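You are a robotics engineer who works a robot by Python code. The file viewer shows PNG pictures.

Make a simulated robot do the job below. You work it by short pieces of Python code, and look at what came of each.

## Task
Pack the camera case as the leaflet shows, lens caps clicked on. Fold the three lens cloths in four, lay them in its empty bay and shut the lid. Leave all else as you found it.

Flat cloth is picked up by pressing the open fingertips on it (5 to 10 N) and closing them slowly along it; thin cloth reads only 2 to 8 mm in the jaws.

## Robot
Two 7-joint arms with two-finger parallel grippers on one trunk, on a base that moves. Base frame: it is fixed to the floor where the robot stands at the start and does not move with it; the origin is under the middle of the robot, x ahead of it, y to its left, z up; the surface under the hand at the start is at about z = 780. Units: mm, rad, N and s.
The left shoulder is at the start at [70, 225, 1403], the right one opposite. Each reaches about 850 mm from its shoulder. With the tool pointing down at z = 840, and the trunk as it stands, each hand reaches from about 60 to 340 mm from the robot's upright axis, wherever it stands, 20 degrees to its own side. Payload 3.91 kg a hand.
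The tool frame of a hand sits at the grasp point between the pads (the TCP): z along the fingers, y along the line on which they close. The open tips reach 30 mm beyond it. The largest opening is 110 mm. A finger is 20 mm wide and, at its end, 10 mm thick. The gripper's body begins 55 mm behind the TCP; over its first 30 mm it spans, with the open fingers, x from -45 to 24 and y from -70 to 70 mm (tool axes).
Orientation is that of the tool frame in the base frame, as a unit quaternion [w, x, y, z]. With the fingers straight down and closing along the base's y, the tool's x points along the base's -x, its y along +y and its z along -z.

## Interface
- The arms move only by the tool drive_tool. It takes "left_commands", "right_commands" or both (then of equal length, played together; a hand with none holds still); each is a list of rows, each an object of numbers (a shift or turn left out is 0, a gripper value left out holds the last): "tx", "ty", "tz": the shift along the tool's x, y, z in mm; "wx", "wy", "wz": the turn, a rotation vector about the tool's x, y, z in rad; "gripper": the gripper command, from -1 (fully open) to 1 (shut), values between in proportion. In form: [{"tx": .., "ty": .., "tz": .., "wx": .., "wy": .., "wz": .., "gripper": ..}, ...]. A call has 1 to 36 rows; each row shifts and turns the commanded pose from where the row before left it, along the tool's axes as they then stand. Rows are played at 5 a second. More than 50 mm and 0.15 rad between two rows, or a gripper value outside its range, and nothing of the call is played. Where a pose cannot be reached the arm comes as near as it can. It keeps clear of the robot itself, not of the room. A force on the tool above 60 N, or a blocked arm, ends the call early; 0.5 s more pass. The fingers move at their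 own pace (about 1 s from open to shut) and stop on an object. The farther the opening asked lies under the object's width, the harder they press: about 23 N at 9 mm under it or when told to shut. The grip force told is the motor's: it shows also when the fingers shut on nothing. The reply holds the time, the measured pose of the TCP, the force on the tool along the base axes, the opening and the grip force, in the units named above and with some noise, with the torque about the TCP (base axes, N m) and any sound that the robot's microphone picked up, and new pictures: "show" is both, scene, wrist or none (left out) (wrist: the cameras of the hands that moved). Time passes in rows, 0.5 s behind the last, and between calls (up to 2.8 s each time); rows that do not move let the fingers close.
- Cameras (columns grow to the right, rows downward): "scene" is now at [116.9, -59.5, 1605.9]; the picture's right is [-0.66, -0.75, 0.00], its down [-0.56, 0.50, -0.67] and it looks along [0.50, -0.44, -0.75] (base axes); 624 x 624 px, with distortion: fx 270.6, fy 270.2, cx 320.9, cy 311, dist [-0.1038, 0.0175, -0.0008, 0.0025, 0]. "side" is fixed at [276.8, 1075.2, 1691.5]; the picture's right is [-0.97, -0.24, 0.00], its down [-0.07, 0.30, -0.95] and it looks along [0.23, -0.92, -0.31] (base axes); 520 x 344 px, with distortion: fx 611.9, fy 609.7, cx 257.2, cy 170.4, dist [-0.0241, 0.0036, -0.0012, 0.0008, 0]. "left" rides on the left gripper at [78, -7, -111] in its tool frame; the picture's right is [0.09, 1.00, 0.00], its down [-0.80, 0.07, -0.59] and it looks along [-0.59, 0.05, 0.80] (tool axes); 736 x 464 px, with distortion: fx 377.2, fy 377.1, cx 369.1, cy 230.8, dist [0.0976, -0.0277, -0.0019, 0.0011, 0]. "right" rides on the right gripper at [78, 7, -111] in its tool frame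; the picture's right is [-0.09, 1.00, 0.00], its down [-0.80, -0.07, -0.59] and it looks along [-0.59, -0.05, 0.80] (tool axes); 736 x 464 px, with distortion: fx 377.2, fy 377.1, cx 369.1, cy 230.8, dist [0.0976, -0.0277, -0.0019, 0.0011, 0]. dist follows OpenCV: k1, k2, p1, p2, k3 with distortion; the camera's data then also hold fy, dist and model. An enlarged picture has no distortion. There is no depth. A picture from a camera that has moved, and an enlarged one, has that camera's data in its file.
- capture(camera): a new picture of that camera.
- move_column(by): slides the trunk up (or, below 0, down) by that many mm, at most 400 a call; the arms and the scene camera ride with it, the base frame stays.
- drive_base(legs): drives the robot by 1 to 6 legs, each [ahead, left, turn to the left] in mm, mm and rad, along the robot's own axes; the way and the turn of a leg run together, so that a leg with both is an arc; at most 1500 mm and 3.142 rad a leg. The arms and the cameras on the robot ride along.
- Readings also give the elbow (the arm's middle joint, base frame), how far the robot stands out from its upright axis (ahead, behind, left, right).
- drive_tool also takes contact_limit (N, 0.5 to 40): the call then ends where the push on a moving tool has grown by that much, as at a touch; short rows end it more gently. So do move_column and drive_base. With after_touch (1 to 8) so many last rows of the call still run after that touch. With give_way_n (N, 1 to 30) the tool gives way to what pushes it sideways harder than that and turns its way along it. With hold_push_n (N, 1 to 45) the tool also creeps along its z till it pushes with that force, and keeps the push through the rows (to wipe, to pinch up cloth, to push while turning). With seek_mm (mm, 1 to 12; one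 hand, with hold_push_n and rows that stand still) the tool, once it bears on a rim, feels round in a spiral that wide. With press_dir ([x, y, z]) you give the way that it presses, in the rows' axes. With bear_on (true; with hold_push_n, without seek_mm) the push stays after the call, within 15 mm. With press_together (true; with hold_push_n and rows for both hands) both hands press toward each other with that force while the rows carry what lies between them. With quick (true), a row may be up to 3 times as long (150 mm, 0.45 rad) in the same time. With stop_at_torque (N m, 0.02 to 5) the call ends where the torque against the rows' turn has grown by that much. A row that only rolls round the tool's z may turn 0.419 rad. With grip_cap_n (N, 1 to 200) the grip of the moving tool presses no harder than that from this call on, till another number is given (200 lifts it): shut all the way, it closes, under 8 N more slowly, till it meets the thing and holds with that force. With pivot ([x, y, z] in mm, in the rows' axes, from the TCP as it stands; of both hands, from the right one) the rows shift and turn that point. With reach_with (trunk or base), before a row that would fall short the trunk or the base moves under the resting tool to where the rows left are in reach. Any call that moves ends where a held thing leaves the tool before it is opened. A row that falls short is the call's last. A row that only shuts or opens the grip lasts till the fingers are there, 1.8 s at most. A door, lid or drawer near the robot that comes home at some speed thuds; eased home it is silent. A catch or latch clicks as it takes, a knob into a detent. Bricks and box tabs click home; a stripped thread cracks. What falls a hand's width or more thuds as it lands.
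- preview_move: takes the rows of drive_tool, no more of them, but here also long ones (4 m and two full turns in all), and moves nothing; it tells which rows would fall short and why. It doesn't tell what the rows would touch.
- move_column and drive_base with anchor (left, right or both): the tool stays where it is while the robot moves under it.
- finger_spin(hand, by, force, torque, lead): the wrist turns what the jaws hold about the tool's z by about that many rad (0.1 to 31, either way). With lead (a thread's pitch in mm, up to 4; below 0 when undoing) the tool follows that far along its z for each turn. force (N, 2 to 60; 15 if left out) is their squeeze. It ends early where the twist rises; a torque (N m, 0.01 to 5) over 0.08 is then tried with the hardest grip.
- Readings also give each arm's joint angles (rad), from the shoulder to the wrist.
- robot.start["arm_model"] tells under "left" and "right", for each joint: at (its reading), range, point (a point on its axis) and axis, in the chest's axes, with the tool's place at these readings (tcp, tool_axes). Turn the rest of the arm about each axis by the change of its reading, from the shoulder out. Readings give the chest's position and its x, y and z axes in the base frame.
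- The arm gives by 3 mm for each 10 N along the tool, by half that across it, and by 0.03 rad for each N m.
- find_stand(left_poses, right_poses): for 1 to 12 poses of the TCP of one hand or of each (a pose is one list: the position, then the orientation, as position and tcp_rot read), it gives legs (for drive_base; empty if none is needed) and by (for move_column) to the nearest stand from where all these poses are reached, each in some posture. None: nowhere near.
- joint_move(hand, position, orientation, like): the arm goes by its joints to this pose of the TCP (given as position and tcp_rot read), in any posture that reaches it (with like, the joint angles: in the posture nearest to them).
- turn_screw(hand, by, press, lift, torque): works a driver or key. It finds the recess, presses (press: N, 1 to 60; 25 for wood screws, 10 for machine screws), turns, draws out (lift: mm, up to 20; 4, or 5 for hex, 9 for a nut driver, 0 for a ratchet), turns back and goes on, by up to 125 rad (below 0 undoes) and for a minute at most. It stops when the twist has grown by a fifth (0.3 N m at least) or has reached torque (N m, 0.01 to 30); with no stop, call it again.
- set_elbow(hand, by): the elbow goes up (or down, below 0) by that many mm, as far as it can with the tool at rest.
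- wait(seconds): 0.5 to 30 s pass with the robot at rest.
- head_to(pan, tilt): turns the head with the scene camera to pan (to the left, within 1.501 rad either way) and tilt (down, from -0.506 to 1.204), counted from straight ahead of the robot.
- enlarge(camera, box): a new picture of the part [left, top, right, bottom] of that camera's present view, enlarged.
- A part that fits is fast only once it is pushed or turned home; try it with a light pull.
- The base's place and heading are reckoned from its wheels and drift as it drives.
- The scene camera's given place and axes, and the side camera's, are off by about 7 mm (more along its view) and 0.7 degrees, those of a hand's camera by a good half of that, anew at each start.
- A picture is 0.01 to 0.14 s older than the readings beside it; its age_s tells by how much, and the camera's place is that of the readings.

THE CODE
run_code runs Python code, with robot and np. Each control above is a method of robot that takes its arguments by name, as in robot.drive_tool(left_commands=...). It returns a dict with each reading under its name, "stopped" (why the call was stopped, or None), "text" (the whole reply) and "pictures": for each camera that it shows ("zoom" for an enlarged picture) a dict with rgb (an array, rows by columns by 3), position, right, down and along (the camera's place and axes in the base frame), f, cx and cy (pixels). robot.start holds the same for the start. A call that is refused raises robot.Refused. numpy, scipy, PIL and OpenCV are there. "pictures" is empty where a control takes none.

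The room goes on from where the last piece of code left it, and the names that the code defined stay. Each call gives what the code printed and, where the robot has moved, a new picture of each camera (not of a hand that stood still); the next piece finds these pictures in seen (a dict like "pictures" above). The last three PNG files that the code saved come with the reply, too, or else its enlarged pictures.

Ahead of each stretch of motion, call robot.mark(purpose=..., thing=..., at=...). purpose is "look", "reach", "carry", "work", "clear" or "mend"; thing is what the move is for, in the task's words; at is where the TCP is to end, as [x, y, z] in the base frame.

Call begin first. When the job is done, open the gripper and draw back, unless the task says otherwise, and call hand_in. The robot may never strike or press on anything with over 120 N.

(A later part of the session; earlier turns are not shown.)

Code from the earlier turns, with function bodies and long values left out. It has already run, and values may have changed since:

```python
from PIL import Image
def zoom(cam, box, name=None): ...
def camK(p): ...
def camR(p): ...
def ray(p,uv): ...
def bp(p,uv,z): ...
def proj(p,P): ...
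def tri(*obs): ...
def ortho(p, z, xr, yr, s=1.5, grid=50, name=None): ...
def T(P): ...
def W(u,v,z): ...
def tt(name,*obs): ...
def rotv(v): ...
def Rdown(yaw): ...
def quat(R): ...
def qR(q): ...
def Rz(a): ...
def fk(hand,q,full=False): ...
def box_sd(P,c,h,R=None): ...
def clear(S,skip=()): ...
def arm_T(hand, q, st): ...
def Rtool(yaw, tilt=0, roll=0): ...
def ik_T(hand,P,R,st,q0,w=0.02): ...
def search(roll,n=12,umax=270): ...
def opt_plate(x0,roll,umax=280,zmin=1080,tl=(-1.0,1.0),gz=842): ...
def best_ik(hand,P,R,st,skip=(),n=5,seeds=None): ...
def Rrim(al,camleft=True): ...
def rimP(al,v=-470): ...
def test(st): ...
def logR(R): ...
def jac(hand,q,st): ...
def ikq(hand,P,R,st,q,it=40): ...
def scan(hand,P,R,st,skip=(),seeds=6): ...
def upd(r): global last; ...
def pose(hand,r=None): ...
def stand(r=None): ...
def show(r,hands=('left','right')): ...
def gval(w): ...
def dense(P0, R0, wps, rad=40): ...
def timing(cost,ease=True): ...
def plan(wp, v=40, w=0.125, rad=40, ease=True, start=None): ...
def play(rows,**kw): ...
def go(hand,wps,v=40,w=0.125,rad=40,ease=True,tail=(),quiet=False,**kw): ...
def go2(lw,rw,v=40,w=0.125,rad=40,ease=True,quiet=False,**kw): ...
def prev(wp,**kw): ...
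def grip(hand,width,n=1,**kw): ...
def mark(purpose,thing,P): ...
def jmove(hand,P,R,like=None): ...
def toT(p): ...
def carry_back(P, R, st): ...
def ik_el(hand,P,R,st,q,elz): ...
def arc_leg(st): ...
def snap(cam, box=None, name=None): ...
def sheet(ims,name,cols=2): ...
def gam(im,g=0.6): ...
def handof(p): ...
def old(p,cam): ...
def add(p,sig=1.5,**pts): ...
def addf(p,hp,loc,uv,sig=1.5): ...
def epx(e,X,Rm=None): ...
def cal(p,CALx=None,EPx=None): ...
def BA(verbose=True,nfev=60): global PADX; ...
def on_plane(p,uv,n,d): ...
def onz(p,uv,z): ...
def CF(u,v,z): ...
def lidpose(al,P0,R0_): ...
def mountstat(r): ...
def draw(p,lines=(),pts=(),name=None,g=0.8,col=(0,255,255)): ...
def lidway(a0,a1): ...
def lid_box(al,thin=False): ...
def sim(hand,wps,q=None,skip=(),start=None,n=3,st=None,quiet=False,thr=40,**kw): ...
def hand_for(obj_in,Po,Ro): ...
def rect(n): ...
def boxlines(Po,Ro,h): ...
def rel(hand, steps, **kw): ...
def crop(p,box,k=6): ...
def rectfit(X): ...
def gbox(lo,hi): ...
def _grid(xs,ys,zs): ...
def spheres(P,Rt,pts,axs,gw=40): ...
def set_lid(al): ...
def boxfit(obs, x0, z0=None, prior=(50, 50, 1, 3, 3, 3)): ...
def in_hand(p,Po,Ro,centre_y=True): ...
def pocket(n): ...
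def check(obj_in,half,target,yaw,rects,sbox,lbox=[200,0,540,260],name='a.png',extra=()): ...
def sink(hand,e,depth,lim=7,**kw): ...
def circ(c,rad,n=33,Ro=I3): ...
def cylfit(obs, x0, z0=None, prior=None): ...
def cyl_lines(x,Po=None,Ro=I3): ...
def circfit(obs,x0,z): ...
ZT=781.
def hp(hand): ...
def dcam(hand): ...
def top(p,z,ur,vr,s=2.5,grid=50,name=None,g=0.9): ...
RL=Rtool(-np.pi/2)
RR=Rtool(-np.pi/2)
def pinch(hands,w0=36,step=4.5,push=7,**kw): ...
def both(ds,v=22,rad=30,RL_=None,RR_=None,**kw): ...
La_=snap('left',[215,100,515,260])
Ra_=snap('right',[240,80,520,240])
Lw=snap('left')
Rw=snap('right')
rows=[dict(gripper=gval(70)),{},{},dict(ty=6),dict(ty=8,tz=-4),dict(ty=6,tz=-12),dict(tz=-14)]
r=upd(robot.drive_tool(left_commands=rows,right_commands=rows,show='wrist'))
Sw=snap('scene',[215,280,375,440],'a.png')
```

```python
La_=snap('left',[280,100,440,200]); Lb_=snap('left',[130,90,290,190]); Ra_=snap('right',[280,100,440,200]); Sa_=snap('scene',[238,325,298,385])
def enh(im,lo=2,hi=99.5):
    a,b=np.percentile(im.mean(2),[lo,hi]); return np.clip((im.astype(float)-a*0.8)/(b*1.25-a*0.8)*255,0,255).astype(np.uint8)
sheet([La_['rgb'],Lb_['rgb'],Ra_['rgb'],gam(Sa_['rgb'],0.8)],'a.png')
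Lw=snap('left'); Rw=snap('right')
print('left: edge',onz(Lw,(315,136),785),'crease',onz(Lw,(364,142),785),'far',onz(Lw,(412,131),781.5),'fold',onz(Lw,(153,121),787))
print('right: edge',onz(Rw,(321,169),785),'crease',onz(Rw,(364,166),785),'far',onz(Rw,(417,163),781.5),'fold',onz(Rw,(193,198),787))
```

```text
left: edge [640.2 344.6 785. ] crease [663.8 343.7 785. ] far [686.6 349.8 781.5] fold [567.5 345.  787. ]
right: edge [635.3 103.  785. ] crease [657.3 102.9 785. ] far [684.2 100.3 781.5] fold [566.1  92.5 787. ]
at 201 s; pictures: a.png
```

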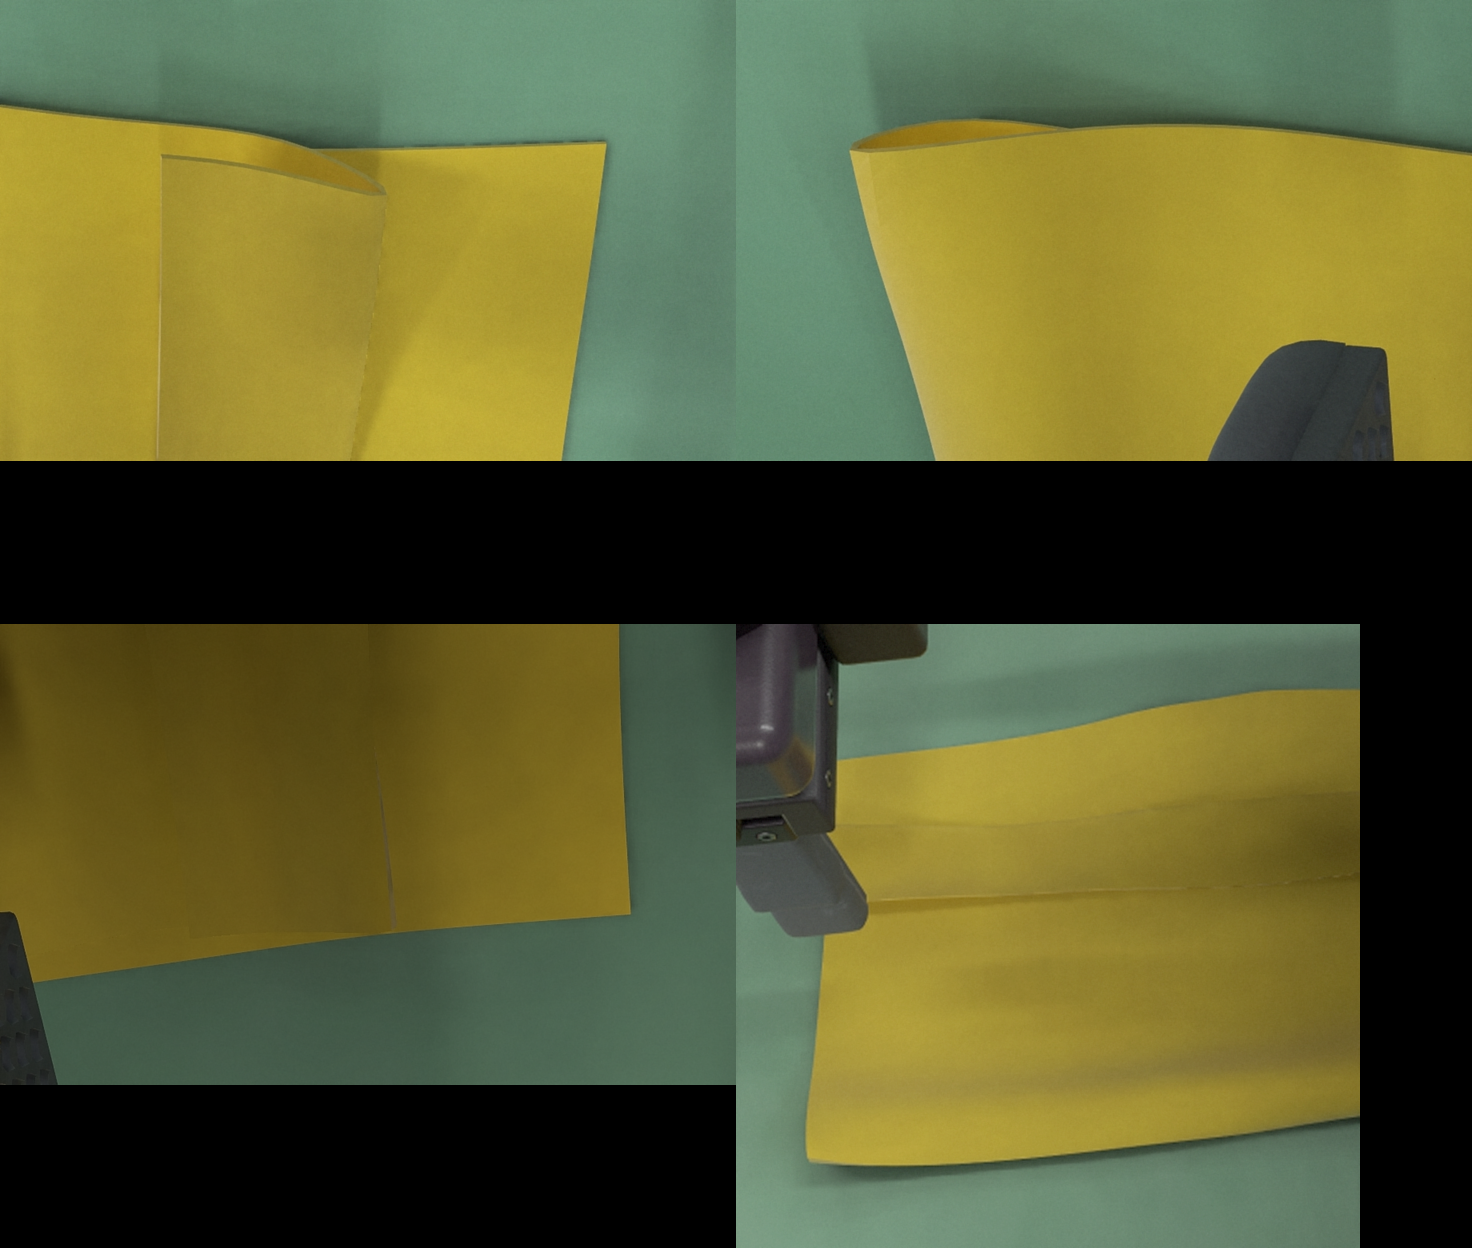

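```python
print('cusp',tri((cal(Sa_),(71,536)),(cal(Lb_),(115,151))))
PL=np.array([589,333,ZT+32]); PR=np.array([589,109,ZT+32])
mark('mend','yellow lens cloth',PL)
r=go2([(PL+[8,0,32],RL,36),(PL+[0,0,3.5],RL)],[(PR+[8,0,32],RR,36),(PR+[0,0,3.5],RR)],v=[22,10],rad=15,quiet=True)
r=pinch(('left','right'),show='wrist')
La_=snap('left',[250,80,490,260]); Ra_=snap('right',[250,80,490,260]); sheet([La_['rgb'],Ra_['rgb']],'a.png')
```

```text
cusp (array([570. , 347.7, 792.3]), [0.7, 0.7])
t=215.8 stop=None
 left: P=[590.4 333.3 811.7] z=[ 0.001 -0.006 -1.   ] y=[ 1.    -0.003  0.001] F=[-2.   0.1  8.7] w=5.2 gf=3.9 q=[ 1.26  0.7  -1.98  1.82 -1.01 -0.38  1.06] el=[ 526.  577. 1219.]
 right: P=[590.3 109.7 811.8] z=[ 0.006  0.005 -1.   ] y=[ 1.    -0.004  0.006] F=[ 0.5 -1.3  6.6] w=3.1 gf=23.3 q=[-0.13  0.09 -0.56  1.79  0.22 -1.62  1.92] el=[ 275.  -69. 1001.]
 stand=[ 229.15  172.     -0.   1299.8 ] left joints allow a turn about the tool's z of: [4.363, -2.094] right joints allow a turn about the tool's z of: [1.92, -2.618]
at 216 s; pictures: scene, right, left, side, a.png
```

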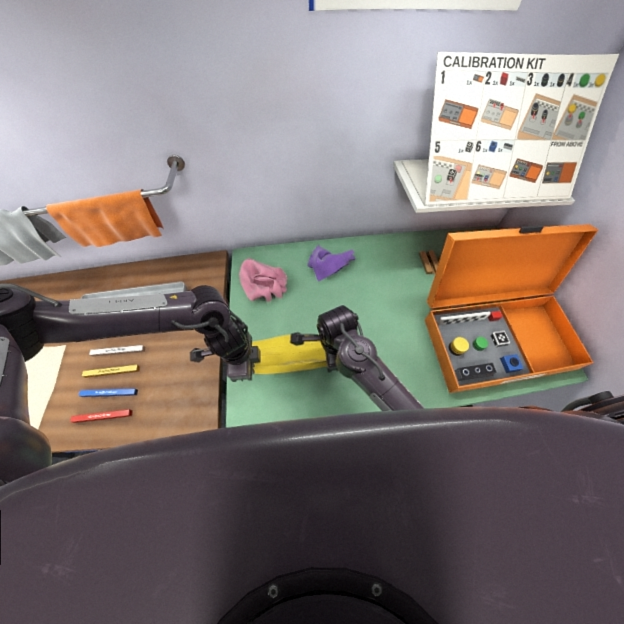

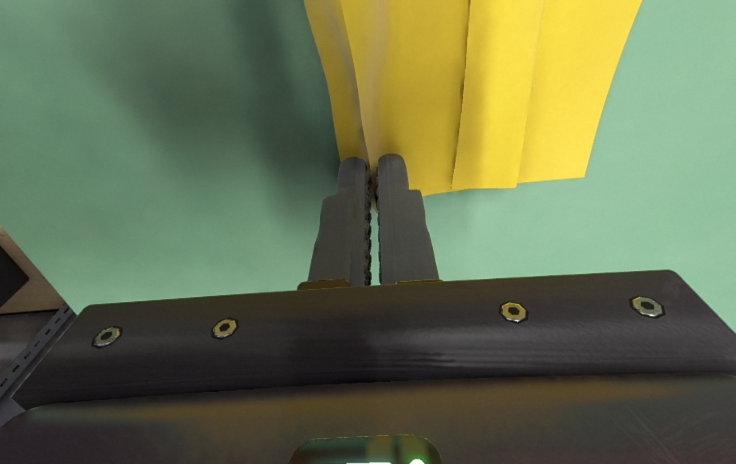

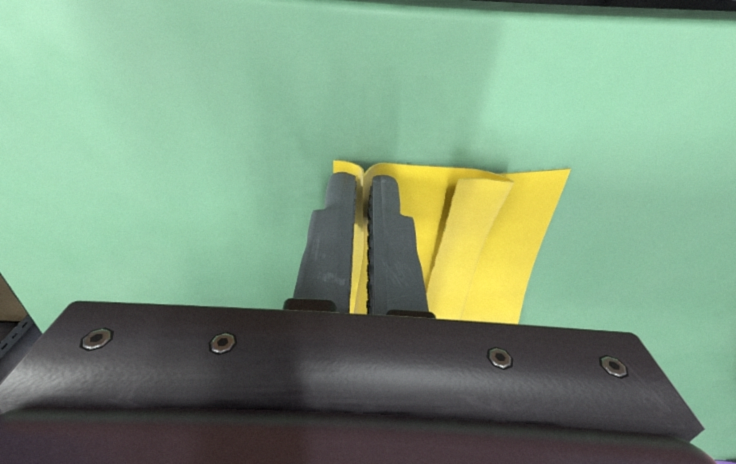

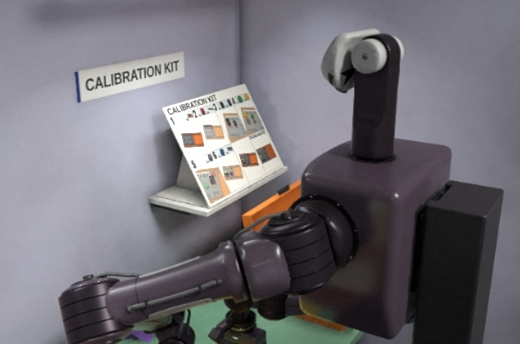

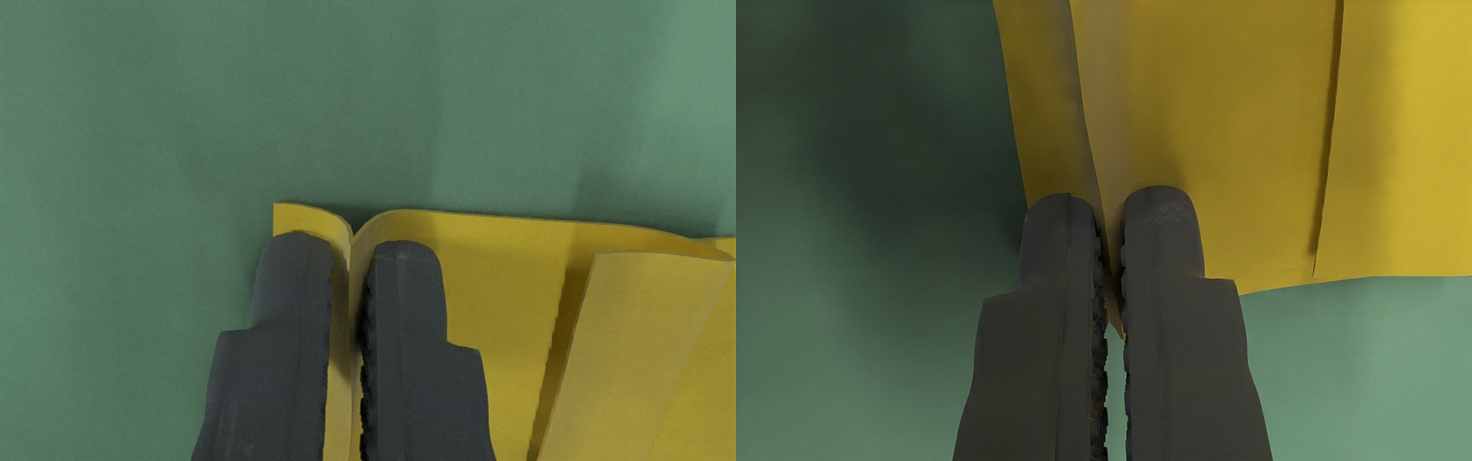

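```python
print(r['text'])
Lw=snap('left'); Rw=snap('right')
print('left: edge',onz(Lw,(457,179),787),'crease',onz(Lw,(514,182),788),'far',onz(Lw,(570,170),781.5))
print('right: edge',onz(Rw,(453,190),787),'crease',onz(Rw,(516,188),788),'far',onz(Rw,(584,177),781.5))
r=upd(robot.wait(seconds=0.5)); show(r)
La_=snap('left',[300,130,430,220]); Ra_=snap('right',[310,130,440,220]); sheet([La_['rgb'],Ra_['rgb']],'a.png')
```

```text
t: 215.8
left_position: [663.9, 137.3, 811.7]
left_tcp_rot: [0.002, 0.808, 0.588, -0.002]
left_force: [-1.9, 0.7, 8.7]
left_mean force: [-2.27, 0.48, 6.49]
left_torque: [-0.21, -0.2, 0.21]
left_grip_width: 5.2
left_gripper_force: 3.9
left_joint angles: [1.26, 0.702, -1.983, 1.82, -1.014, -0.377, 1.063]
left_elbow: [677.0, 389.0, 1219.0]
right_position: [595.6, -75.6, 811.8]
right_tcp_rot: [0.001, 0.809, 0.588, 0.004]
right_force: [0.1, -1.4, 6.6]
right_mean force: [-0.18, -0.81, 6.8]
right_torque: [-0.18, -0.1, 0.16]
right_grip_width: 3.1
right_gripper_force: 23.3
right_joint angles: [-0.131, 0.094, -0.557, 1.792, 0.215, -1.625, 1.92]
right_elbow: [241.0, -150.0, 1001.0]
left joints allow a turn about the tool's z of: [4.363, -2.094]
right joints allow a turn about the tool's z of: [1.92, -2.618]
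trunk travel left (down, up): [-795.0, 145.0]
robot x, y, heading: [270.7, 93.9, -0.311]
stands out: [450.0, 260.0, 480.0, 310.0]
chest position: [272.6, 95.5, 1299.8]
chest axes: [[0.9516, -0.3072, -0.0021], [0.3072, 0.9516, -0.0005], [0.0021, -0.0001, 1.0]]
head pan, tilt: [-0.119, 1.051]
left: edge [626.8 346.3 787. ] crease [648.4 347.1 788. ] far [671.1 350.4 781.5]
right: edge [621.1 104.3 787. ] crease [644.8 103.4 788. ] far [672.5 101.8 781.5]
t=216.3 stop=None
 left: P=[590.4 333.3 811.7] z=[ 0.003 -0.002 -1.   ] y=[ 1.    -0.003  0.003] F=[-2.   0.1  8.3] w=5.2 gf=3.8 q=[ 1.26  0.7  -1.98  1.82 -1.01 -0.38  1.06] el=[ 526.  577. 1219.]
 right: P=[590.3 109.6 811.8] z=[ 0.006  0.005 -1.   ] y=[ 1.    -0.004  0.006] F=[ 0.5 -1.3  7.2] w=3.1 gf=22.8 q=[-0.13  0.09 -0.56  1.79  0.22 -1.62  1.92] el=[ 275.  -69. 1001.]
 stand=[ 229.15  172.     -0.   1299.9 ]
at 216 s; pictures: scene, side, a.png
```

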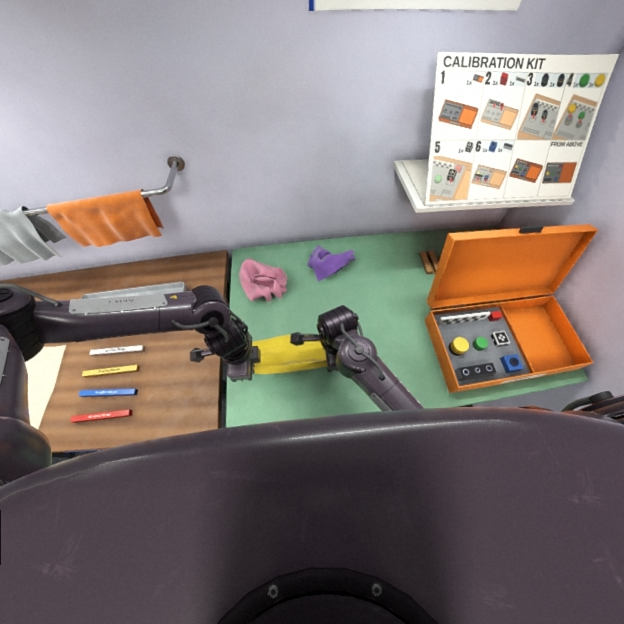

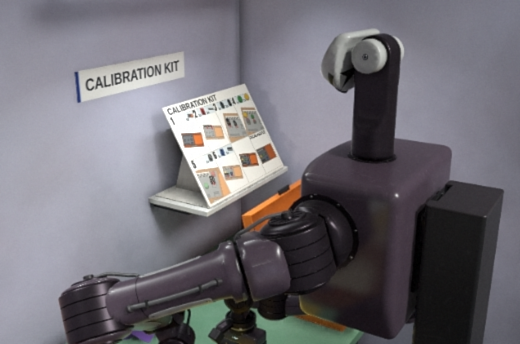

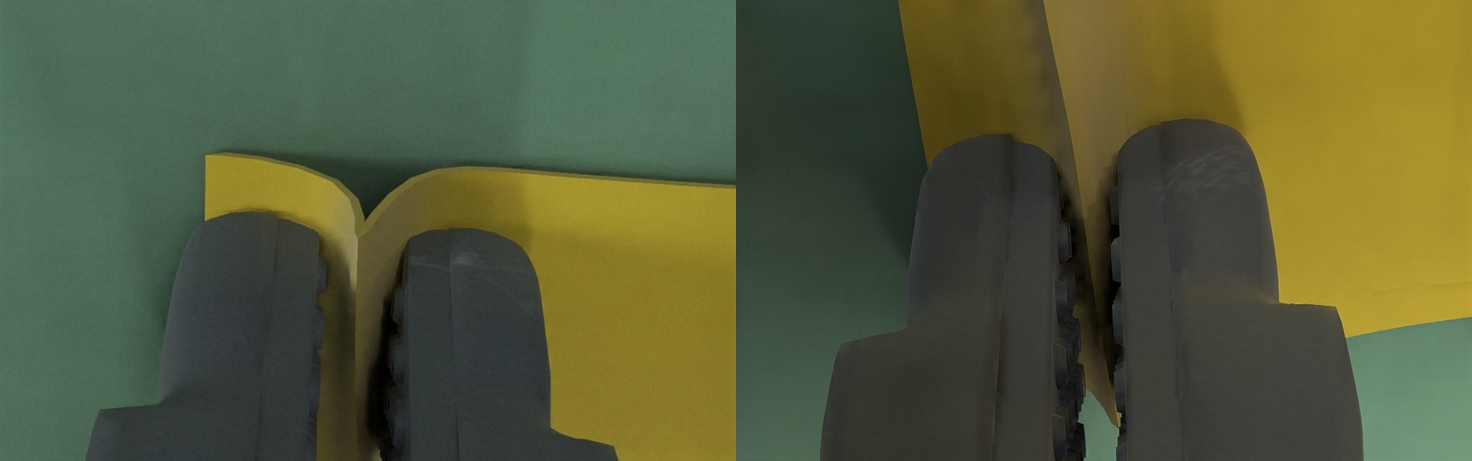

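```python
rows=[dict(tz=-2.0,gripper=1.0),dict(gripper=1.0),{}]
r=upd(robot.drive_tool(left_commands=rows,right_commands=rows)); show(r)
```

```text
t=217.0 stop=None
 left: P=[590.4 333.3 811.8] z=[ 0.001 -0.006 -1.   ] y=[ 1.    -0.003  0.001] F=[-1.7 -0.2  3. ] w=5.2 gf=4.6 q=[ 1.26  0.7  -1.98  1.82 -1.02 -0.38  1.06] el=[ 526.  578. 1219.]
 right: P=[590.  109.7 811.9] z=[ 0.002  0.006 -1.   ] y=[ 1.    -0.004  0.002] F=[ 0.5 -0.5  2.5] w=3.1 gf=22.9 q=[-0.13  0.09 -0.56  1.79  0.22 -1.63  1.92] el=[ 274.  -70. 1001.]
 stand=[ 229.15  172.     -0.   1299.7 ] left joints allow a turn about the tool's z of: [4.363, -2.094] right joints allow a turn about the tool's z of: [1.92, -2.443]
at 217 s; pictures: scene, side
```

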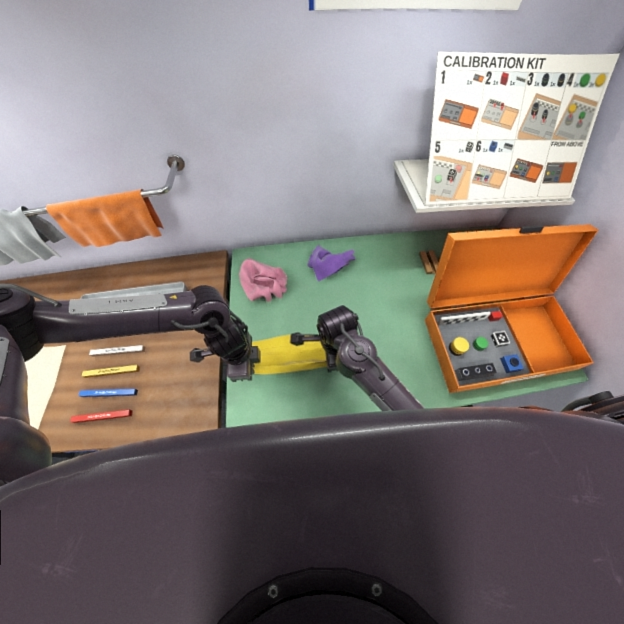

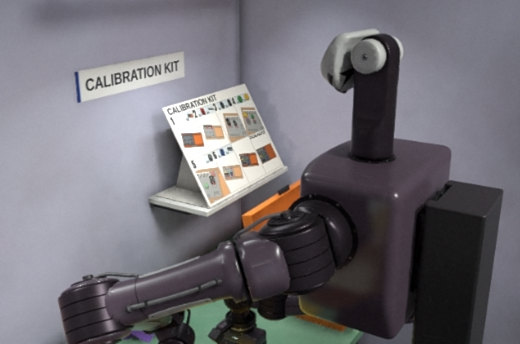

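```python
r=both([(6,0,40),(35,0,105),(62,0,150)],v=24,RL_=RL,RR_=RR,show='wrist')
Sw=snap('scene',[215,260,375,420],'a.png')
```

```text
t=219.1 stop=None
 left: P=[647.2 333.4 953.2] z=[-0.002  0.004 -1.   ] y=[ 1.    -0.003 -0.002] F=[-2.8 -1.5 -0.7] w=4.9 gf=3.7 q=[ 1.62  0.72 -1.91  1.93 -1.27 -0.08  1.2 ] el=[ 536.  581. 1306.]
 right: P=[643.8 109.6 948.4] z=[-0.004 -0.005 -1.   ] y=[ 1.    -0.001 -0.004] F=[ 0.3  1.8 -1.3] w=3.1 gf=23.2 q=[ 0.08 -0.03 -0.45  1.93  0.02 -2.02  2.  ] el=[ 340.  -35. 1003.]
 stand=[ 229.15  172.     -0.   1300.3 ] right hand out of reach, approached as far as the arm can: row 8 (row 8: joint 6 at its end (1 is at the shoulder); short by 7.0 mm and 0.0 rad) left joints allow a turn about the tool's z of: [4.363, -1.745] right joints allow a turn about the tool's z of: [1.047, -1.396]
at 220 s; pictures: scene, right, left, side, a.png
```

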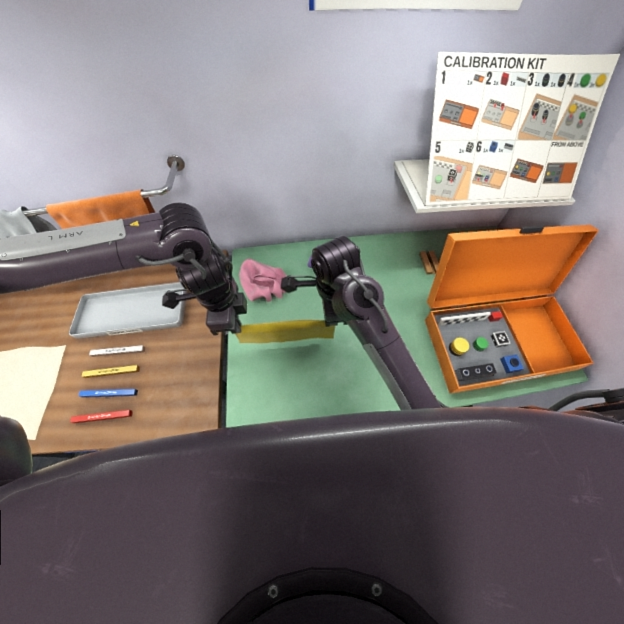

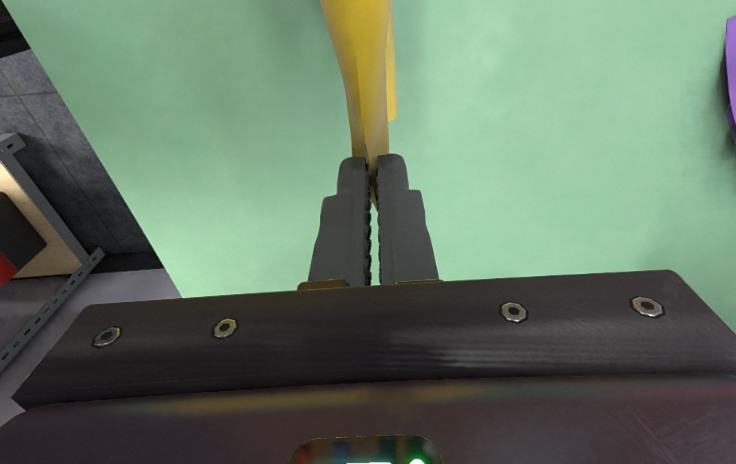

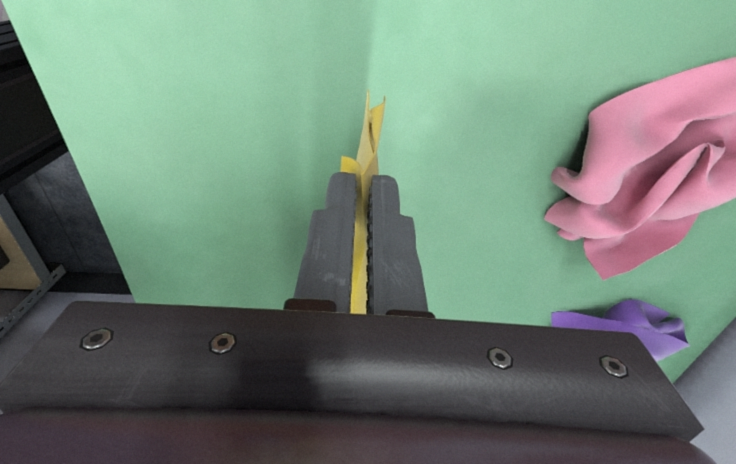

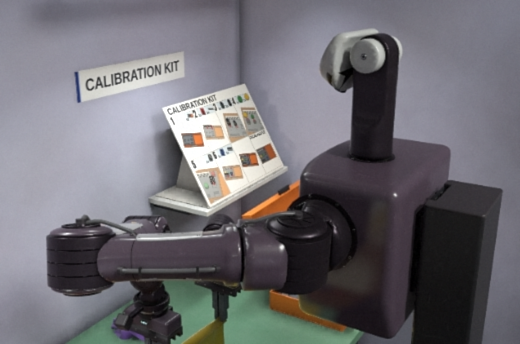

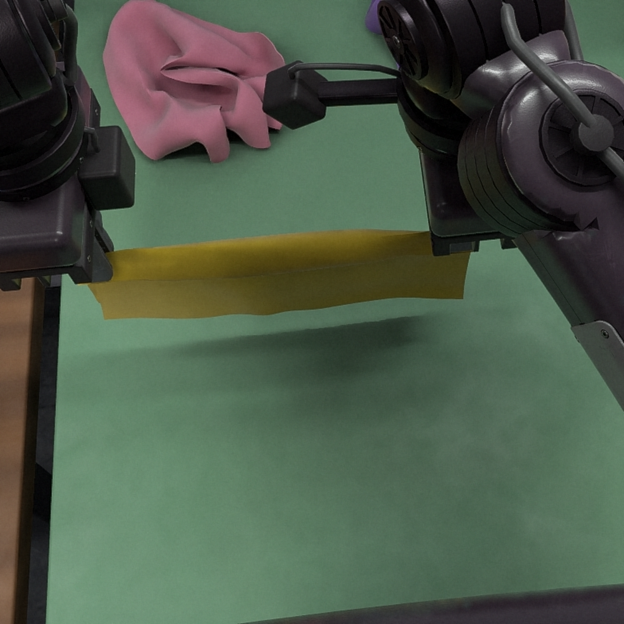

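```python
print(pose('left')); print(pose('right')); print(stand())
a=snap('left'); b=snap('right'); c=snap('scene',[215,280,375,440]); d=snap('left',[300,40,480,220])
sheet([a['rgb'],b['rgb']],'a.png'); sheet([c['rgb'],d['rgb']],'b.png')
import inspect
```

```text
(array([647.2331943 , 333.43786857, 953.2       ]), array([[ 0.00261924,  0.99999447, -0.00204846],
       [ 0.99998868, -0.00261107,  0.00397888],
       [ 0.00397351, -0.00205886, -0.99998999]]))
(array([643.84428084, 109.63622589, 948.4       ]), array([[ 0.00098929,  0.99999325, -0.00353957],
       [ 0.99998775, -0.00100644, -0.00484547],
       [-0.004849  , -0.00353473, -0.999982  ]]))
(np.float64(229.15169140602328), np.float64(172.00349509750865), -0.0010000000000000009, 1300.3)
at 220 s; pictures: a.png, b.png
```

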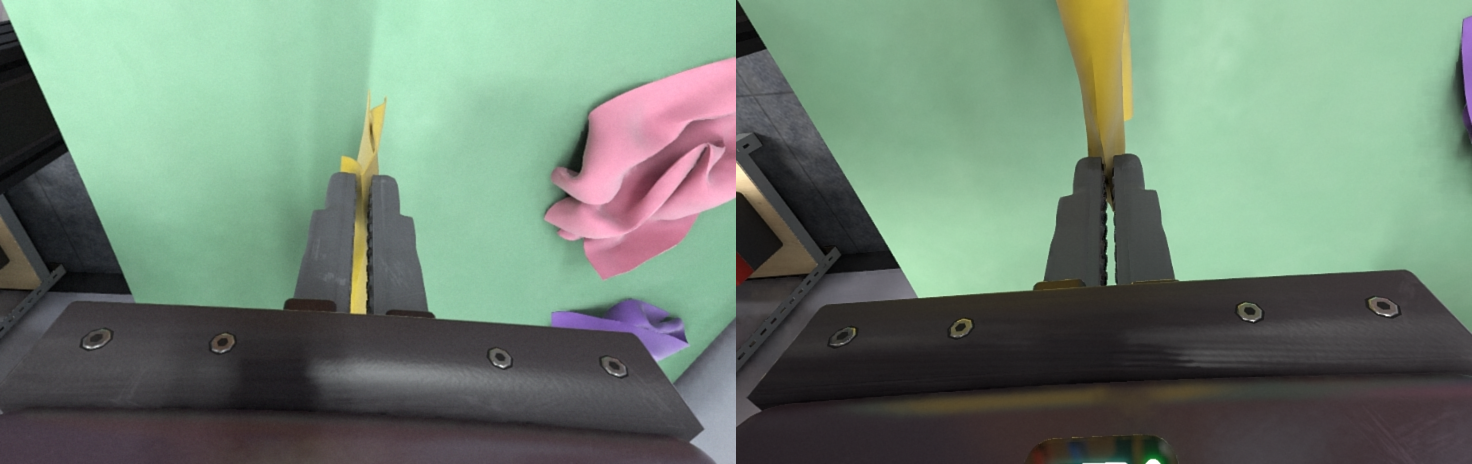

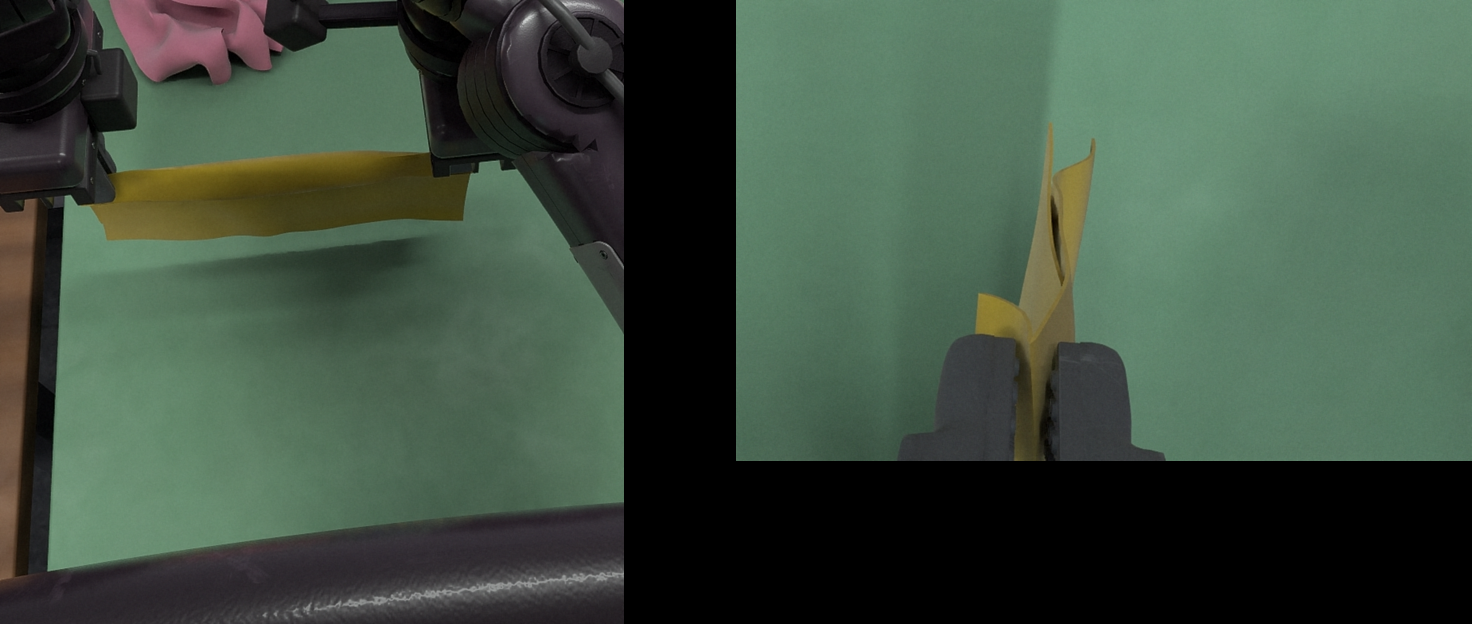

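```python
e=snap('right',[290,0,450,160]); s=snap('side')
for uv in [(315,123),(358,140),(243,294)]:
    for v in (335,345,355):
        print(uv,v,on_plane(cal(d),uv,np.array([0,v,0.]),np.array([0,1.,0])).round(0))
sheet([gam(e['rgb'],0.8),s['rgb']],'a.png')
```

```text
(315, 123) 335 [ 668.    0. -465.]
(315, 123) 345 [ 668.    0. -465.]
(315, 123) 355 [ 668.    0. -465.]
(358, 140) 335 [ 730.    0. -396.]
(358, 140) 345 [ 730.    0. -396.]
(358, 140) 355 [ 730.    0. -396.]
(243, 294) 335 [602.   0. 150.]
(243, 294) 345 [602.   0. 150.]
(243, 294) 355 [602.   0. 150.]
at 220 s; pictures: a.png
```

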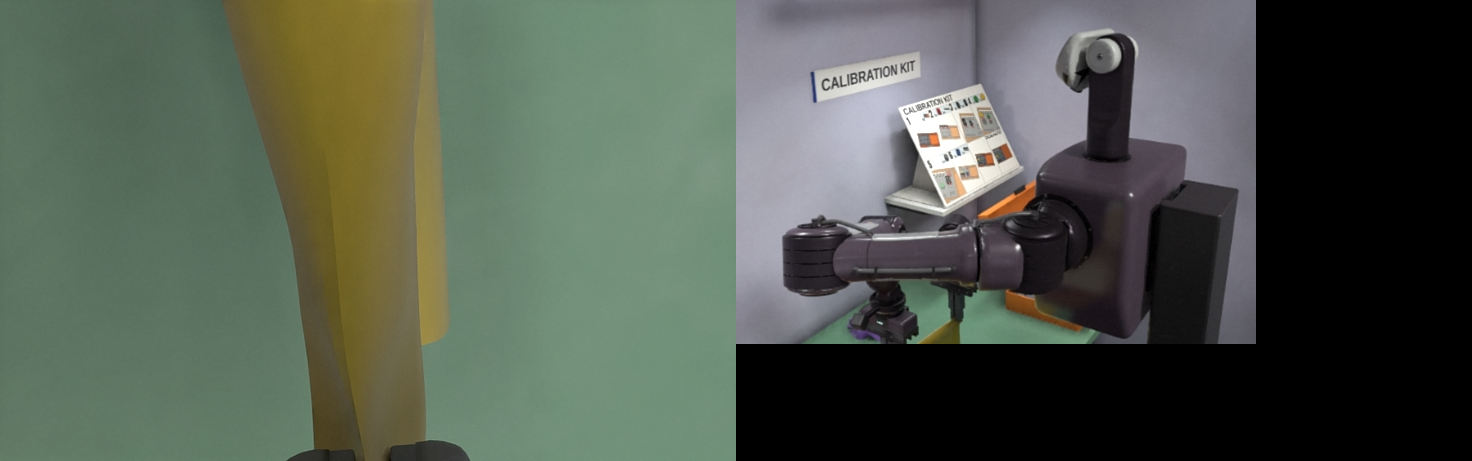

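```python
for uv in [(315,123),(358,140),(243,294)]:
    print(uv,[on_plane(d,uv,[0,1,0],v) for v in (335,345,355)])
print([on_plane(e,(440,338),[0,1,0],v) for v in (90,100,110)])
print('scene near corners',[on_plane(c,uv,[1,0,0],645) for uv in [(107,239),(463,220),(90,205),(469,174),(270,235),(270,196)]])
print(tri((cal(d),(315,123)),(cal(c),(107,239))))
```

```text
(315, 123) [array([649.9, 335. , 777.1]), array([649.2, 345. , 812.9]), array([648.6, 355. , 848.7])]
(358, 140) [array([661.5, 335. , 789.6]), array([659.4, 345. , 823.8]), array([657.2, 355. , 858. ])]
(243, 294) [array([637. , 335. , 890.6]), array([638., 345., 912.]), array([639. , 355. , 933.4])]
[array([656.2,  90. , 806.1]), array([655.5, 100. , 832.3]), array([654.8, 110. , 858.4])]
scene near corners [array([645. , 348.9, 847.2]), array([645. , 101.8, 814.6]), array([645. , 345. , 901.9]), array([645. , 100.4, 889.3]), array([645. , 240.3, 824.6]), array([645. , 232.1, 887.6])]
(array([649. , 351.8, 837.8]), [0.3, 0.3])
at 220 s; pictures: none, as the robot has not moved
```

```python
mark('mend','yellow lens cloth',(578,333,830))
lw=[((643,333,915),RL),((625,333,880),RL),((592,333,845),RL),((572,333,832),RL)]
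rw=[((642,110,913),RR),((625,110,880),RR),((592,110,845),RR),((572,110,832),RR)]
lw=[(np.array(p,float),R) for p,R in lw]; rw=[(np.array(p,float),R) for p,R in rw]
r=go2(lw,rw,v=20,rad=25)
a=snap('left'); b=snap('right'); c=snap('scene',[215,280,375,440])
sheet([a['rgb'],b['rgb']],'a.png'); Image.fromarray(gam(c['rgb'],0.8)).save('b.png')
```

```text
t=222.2 stop=None
 left: P=[572.3 332.2 831.5] z=[-0.002  0.004 -1.   ] y=[ 1.    -0.003 -0.002] F=[-2.3 -0.7  1.8] w=4.9 gf=3.9 q=[ 1.35  0.7  -2.07  1.93 -1.02 -0.37  1.17] el=[ 532.  578. 1240.]
 right: P=[572.4 109.7 830.9] z=[ 0.003  0.    -1.   ] y=[1.    0.006 0.003] F=[ 0.4  0.2 -2.4] w=3.1 gf=23.3 q=[-0.18  0.12 -0.55  1.89  0.06 -1.67  2.06] el=[ 261.  -77. 1004.]
 stand=[ 229.15  172.     -0.   1301.2 ] left joints allow a turn about the tool's z of: [4.363, -1.92] right joints allow a turn about the tool's z of: [1.745, -2.094]
at 222 s; pictures: scene, right, left, side, a.png, b.png
```

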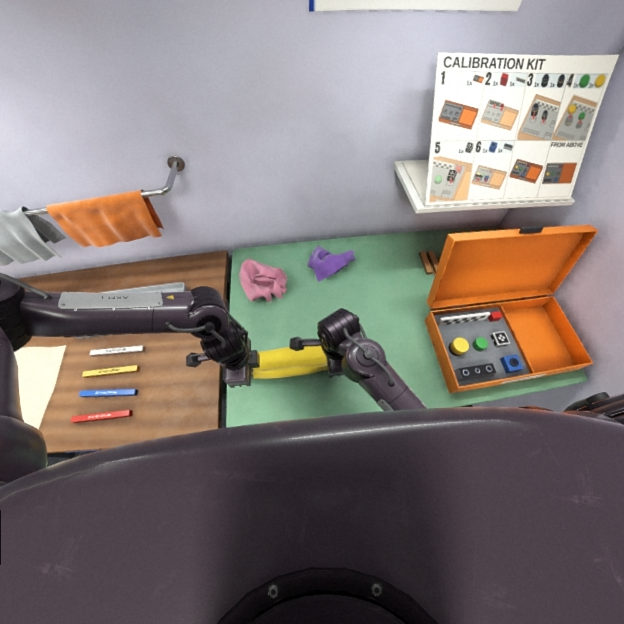

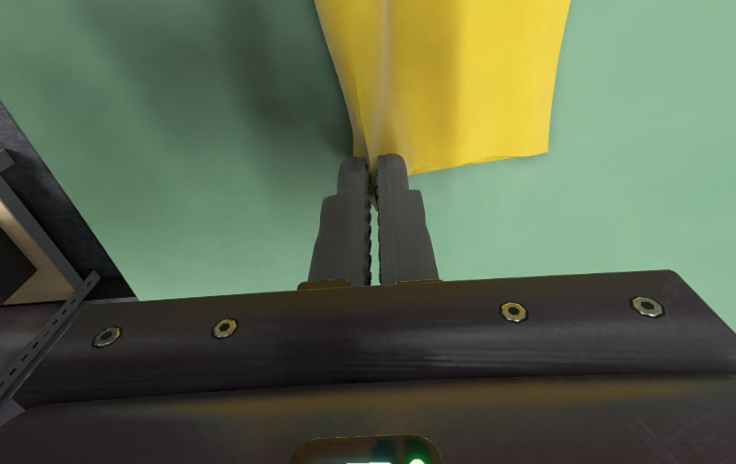

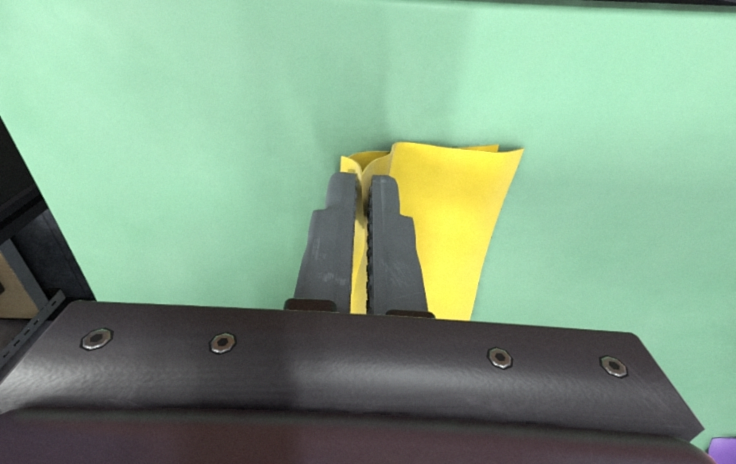

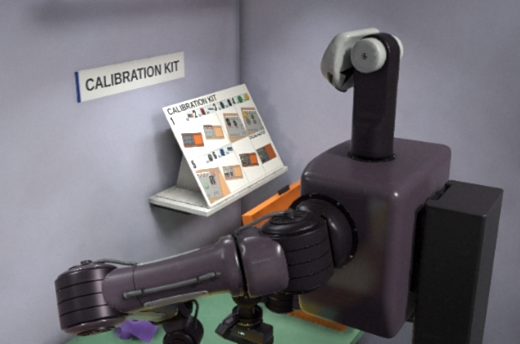

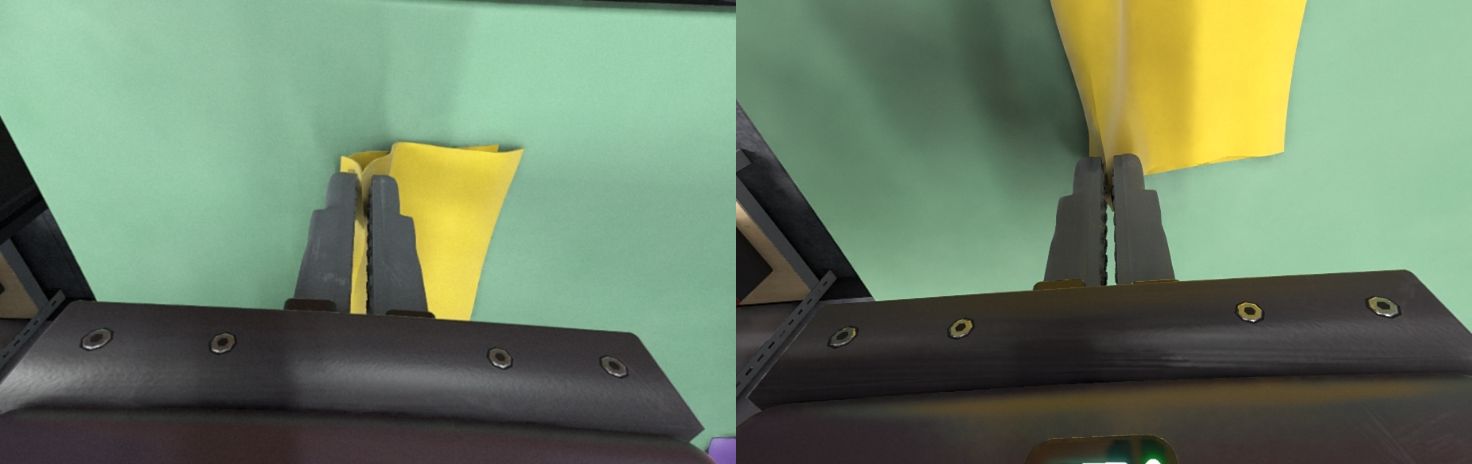

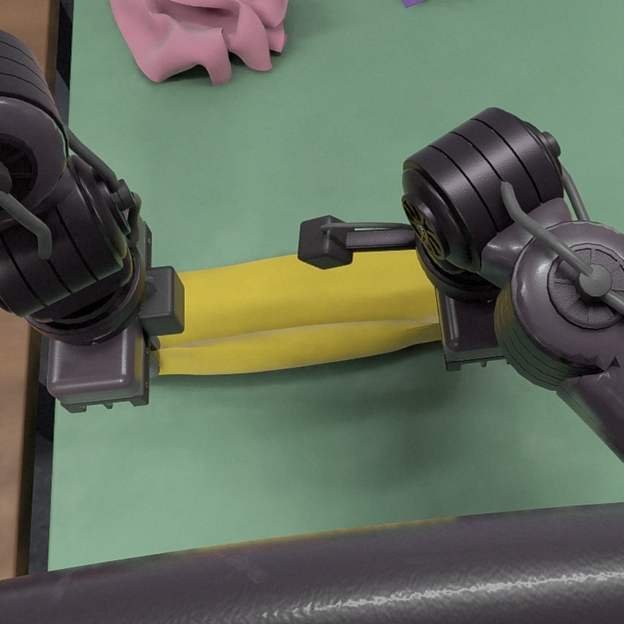

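```python
mark('mend','yellow lens cloth',(576,333,812))
r=both([(2,0,-8),(4,0,-16.5)],v=9,rad=4)
d=snap('left',[300,90,480,230]); e=snap('right',[290,60,470,200])
sheet([d['rgb'],e['rgb']],'a.png')
```

```text
t=223.5 stop=None
 left: P=[576.1 332.5 815.4] z=[-0.002  0.004 -1.   ] y=[ 1.    -0.003 -0.002] F=[-1.5 -2.4 -0.4] w=4.9 gf=3.5 q=[ 1.32  0.68 -2.07  1.87 -0.98 -0.38  1.13] el=[ 533.  573. 1232.]
 right: P=[575.8 109.6 814.3] z=[ 0.006  0.001 -1.   ] y=[1.    0.006 0.006] F=[ 0.9  0.8 -1. ] w=3.1 gf=23.4 q=[-0.18  0.11 -0.54  1.84  0.06 -1.62  2.05] el=[ 262.  -75. 1004.]
 stand=[ 229.15  172.     -0.   1301.2 ] left joints allow a turn about the tool's z of: [4.363, -2.094] right joints allow a turn about the tool's z of: [1.92, -2.269]
at 224 s; pictures: scene, right, left, side, a.png
```

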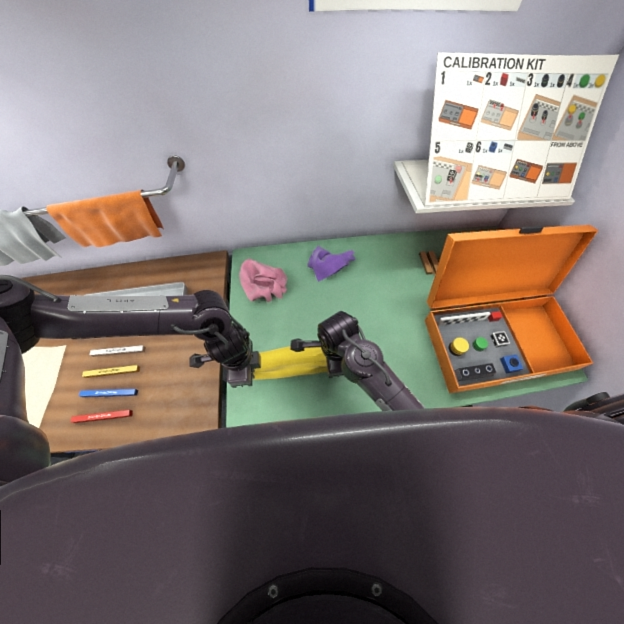

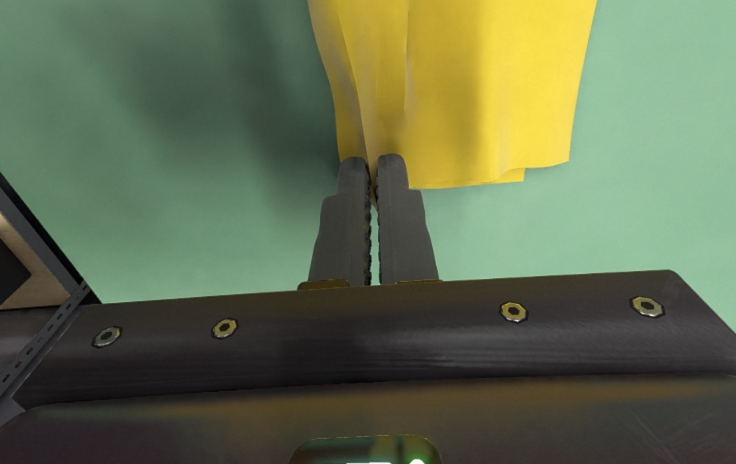

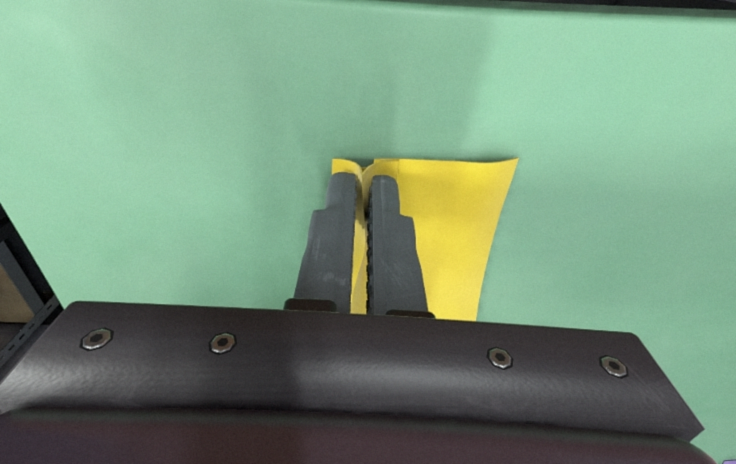

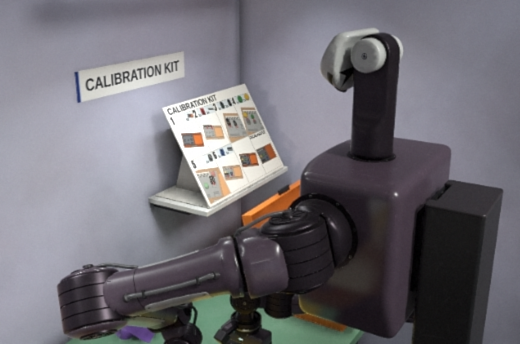

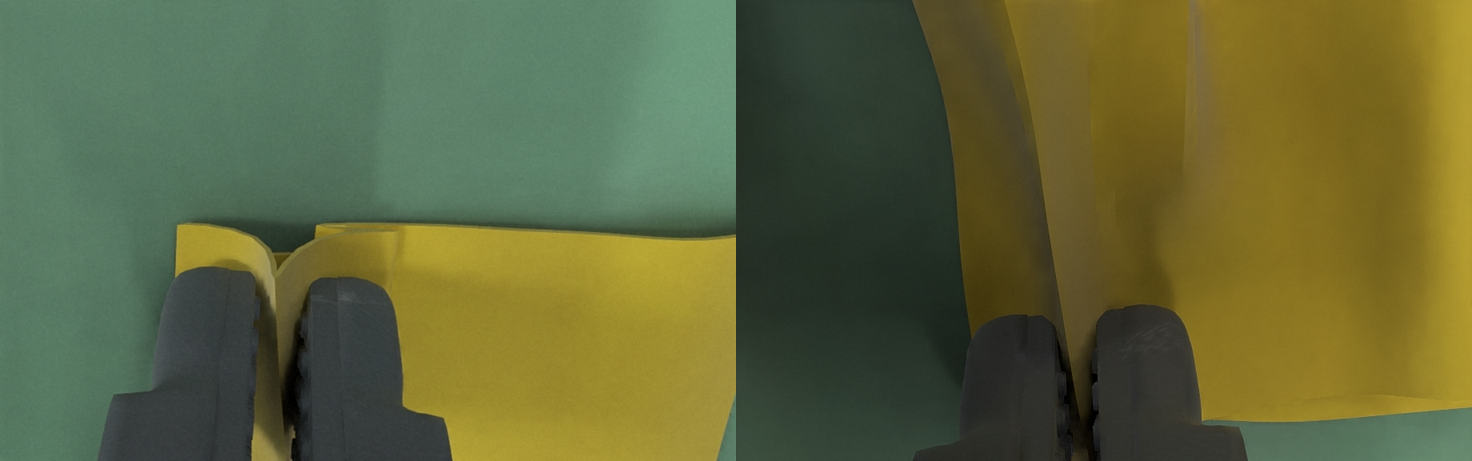

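```python
a=snap('left'); b=snap('right')
print('left far corner',onz(a,(518,158),783),'flap',onz(a,(332,159),783),'Z',onz(a,(374,159),782),onz(a,(399,160),785))
print('right far top',onz(b,(570,160),783),'bottom',onz(b,(525,181),782))
c=snap('scene',[235,325,345,400])
d2=snap('left',[420,110,560,210]); e2=snap('right',[440,100,620,220])
sheet([gam(c['rgb'],0.8),d2['rgb'],e2['rgb']],'a.png')
```

```text
left far corner [636.3 352.7 783. ] flap [563.3 346.7 783. ] Z [580.  347.6 782. ] [589.7 349.4 785. ]
right far top [651.6 109.7 783. ] bottom [636.7 101.4 782. ]
at 224 s; pictures: a.png
```

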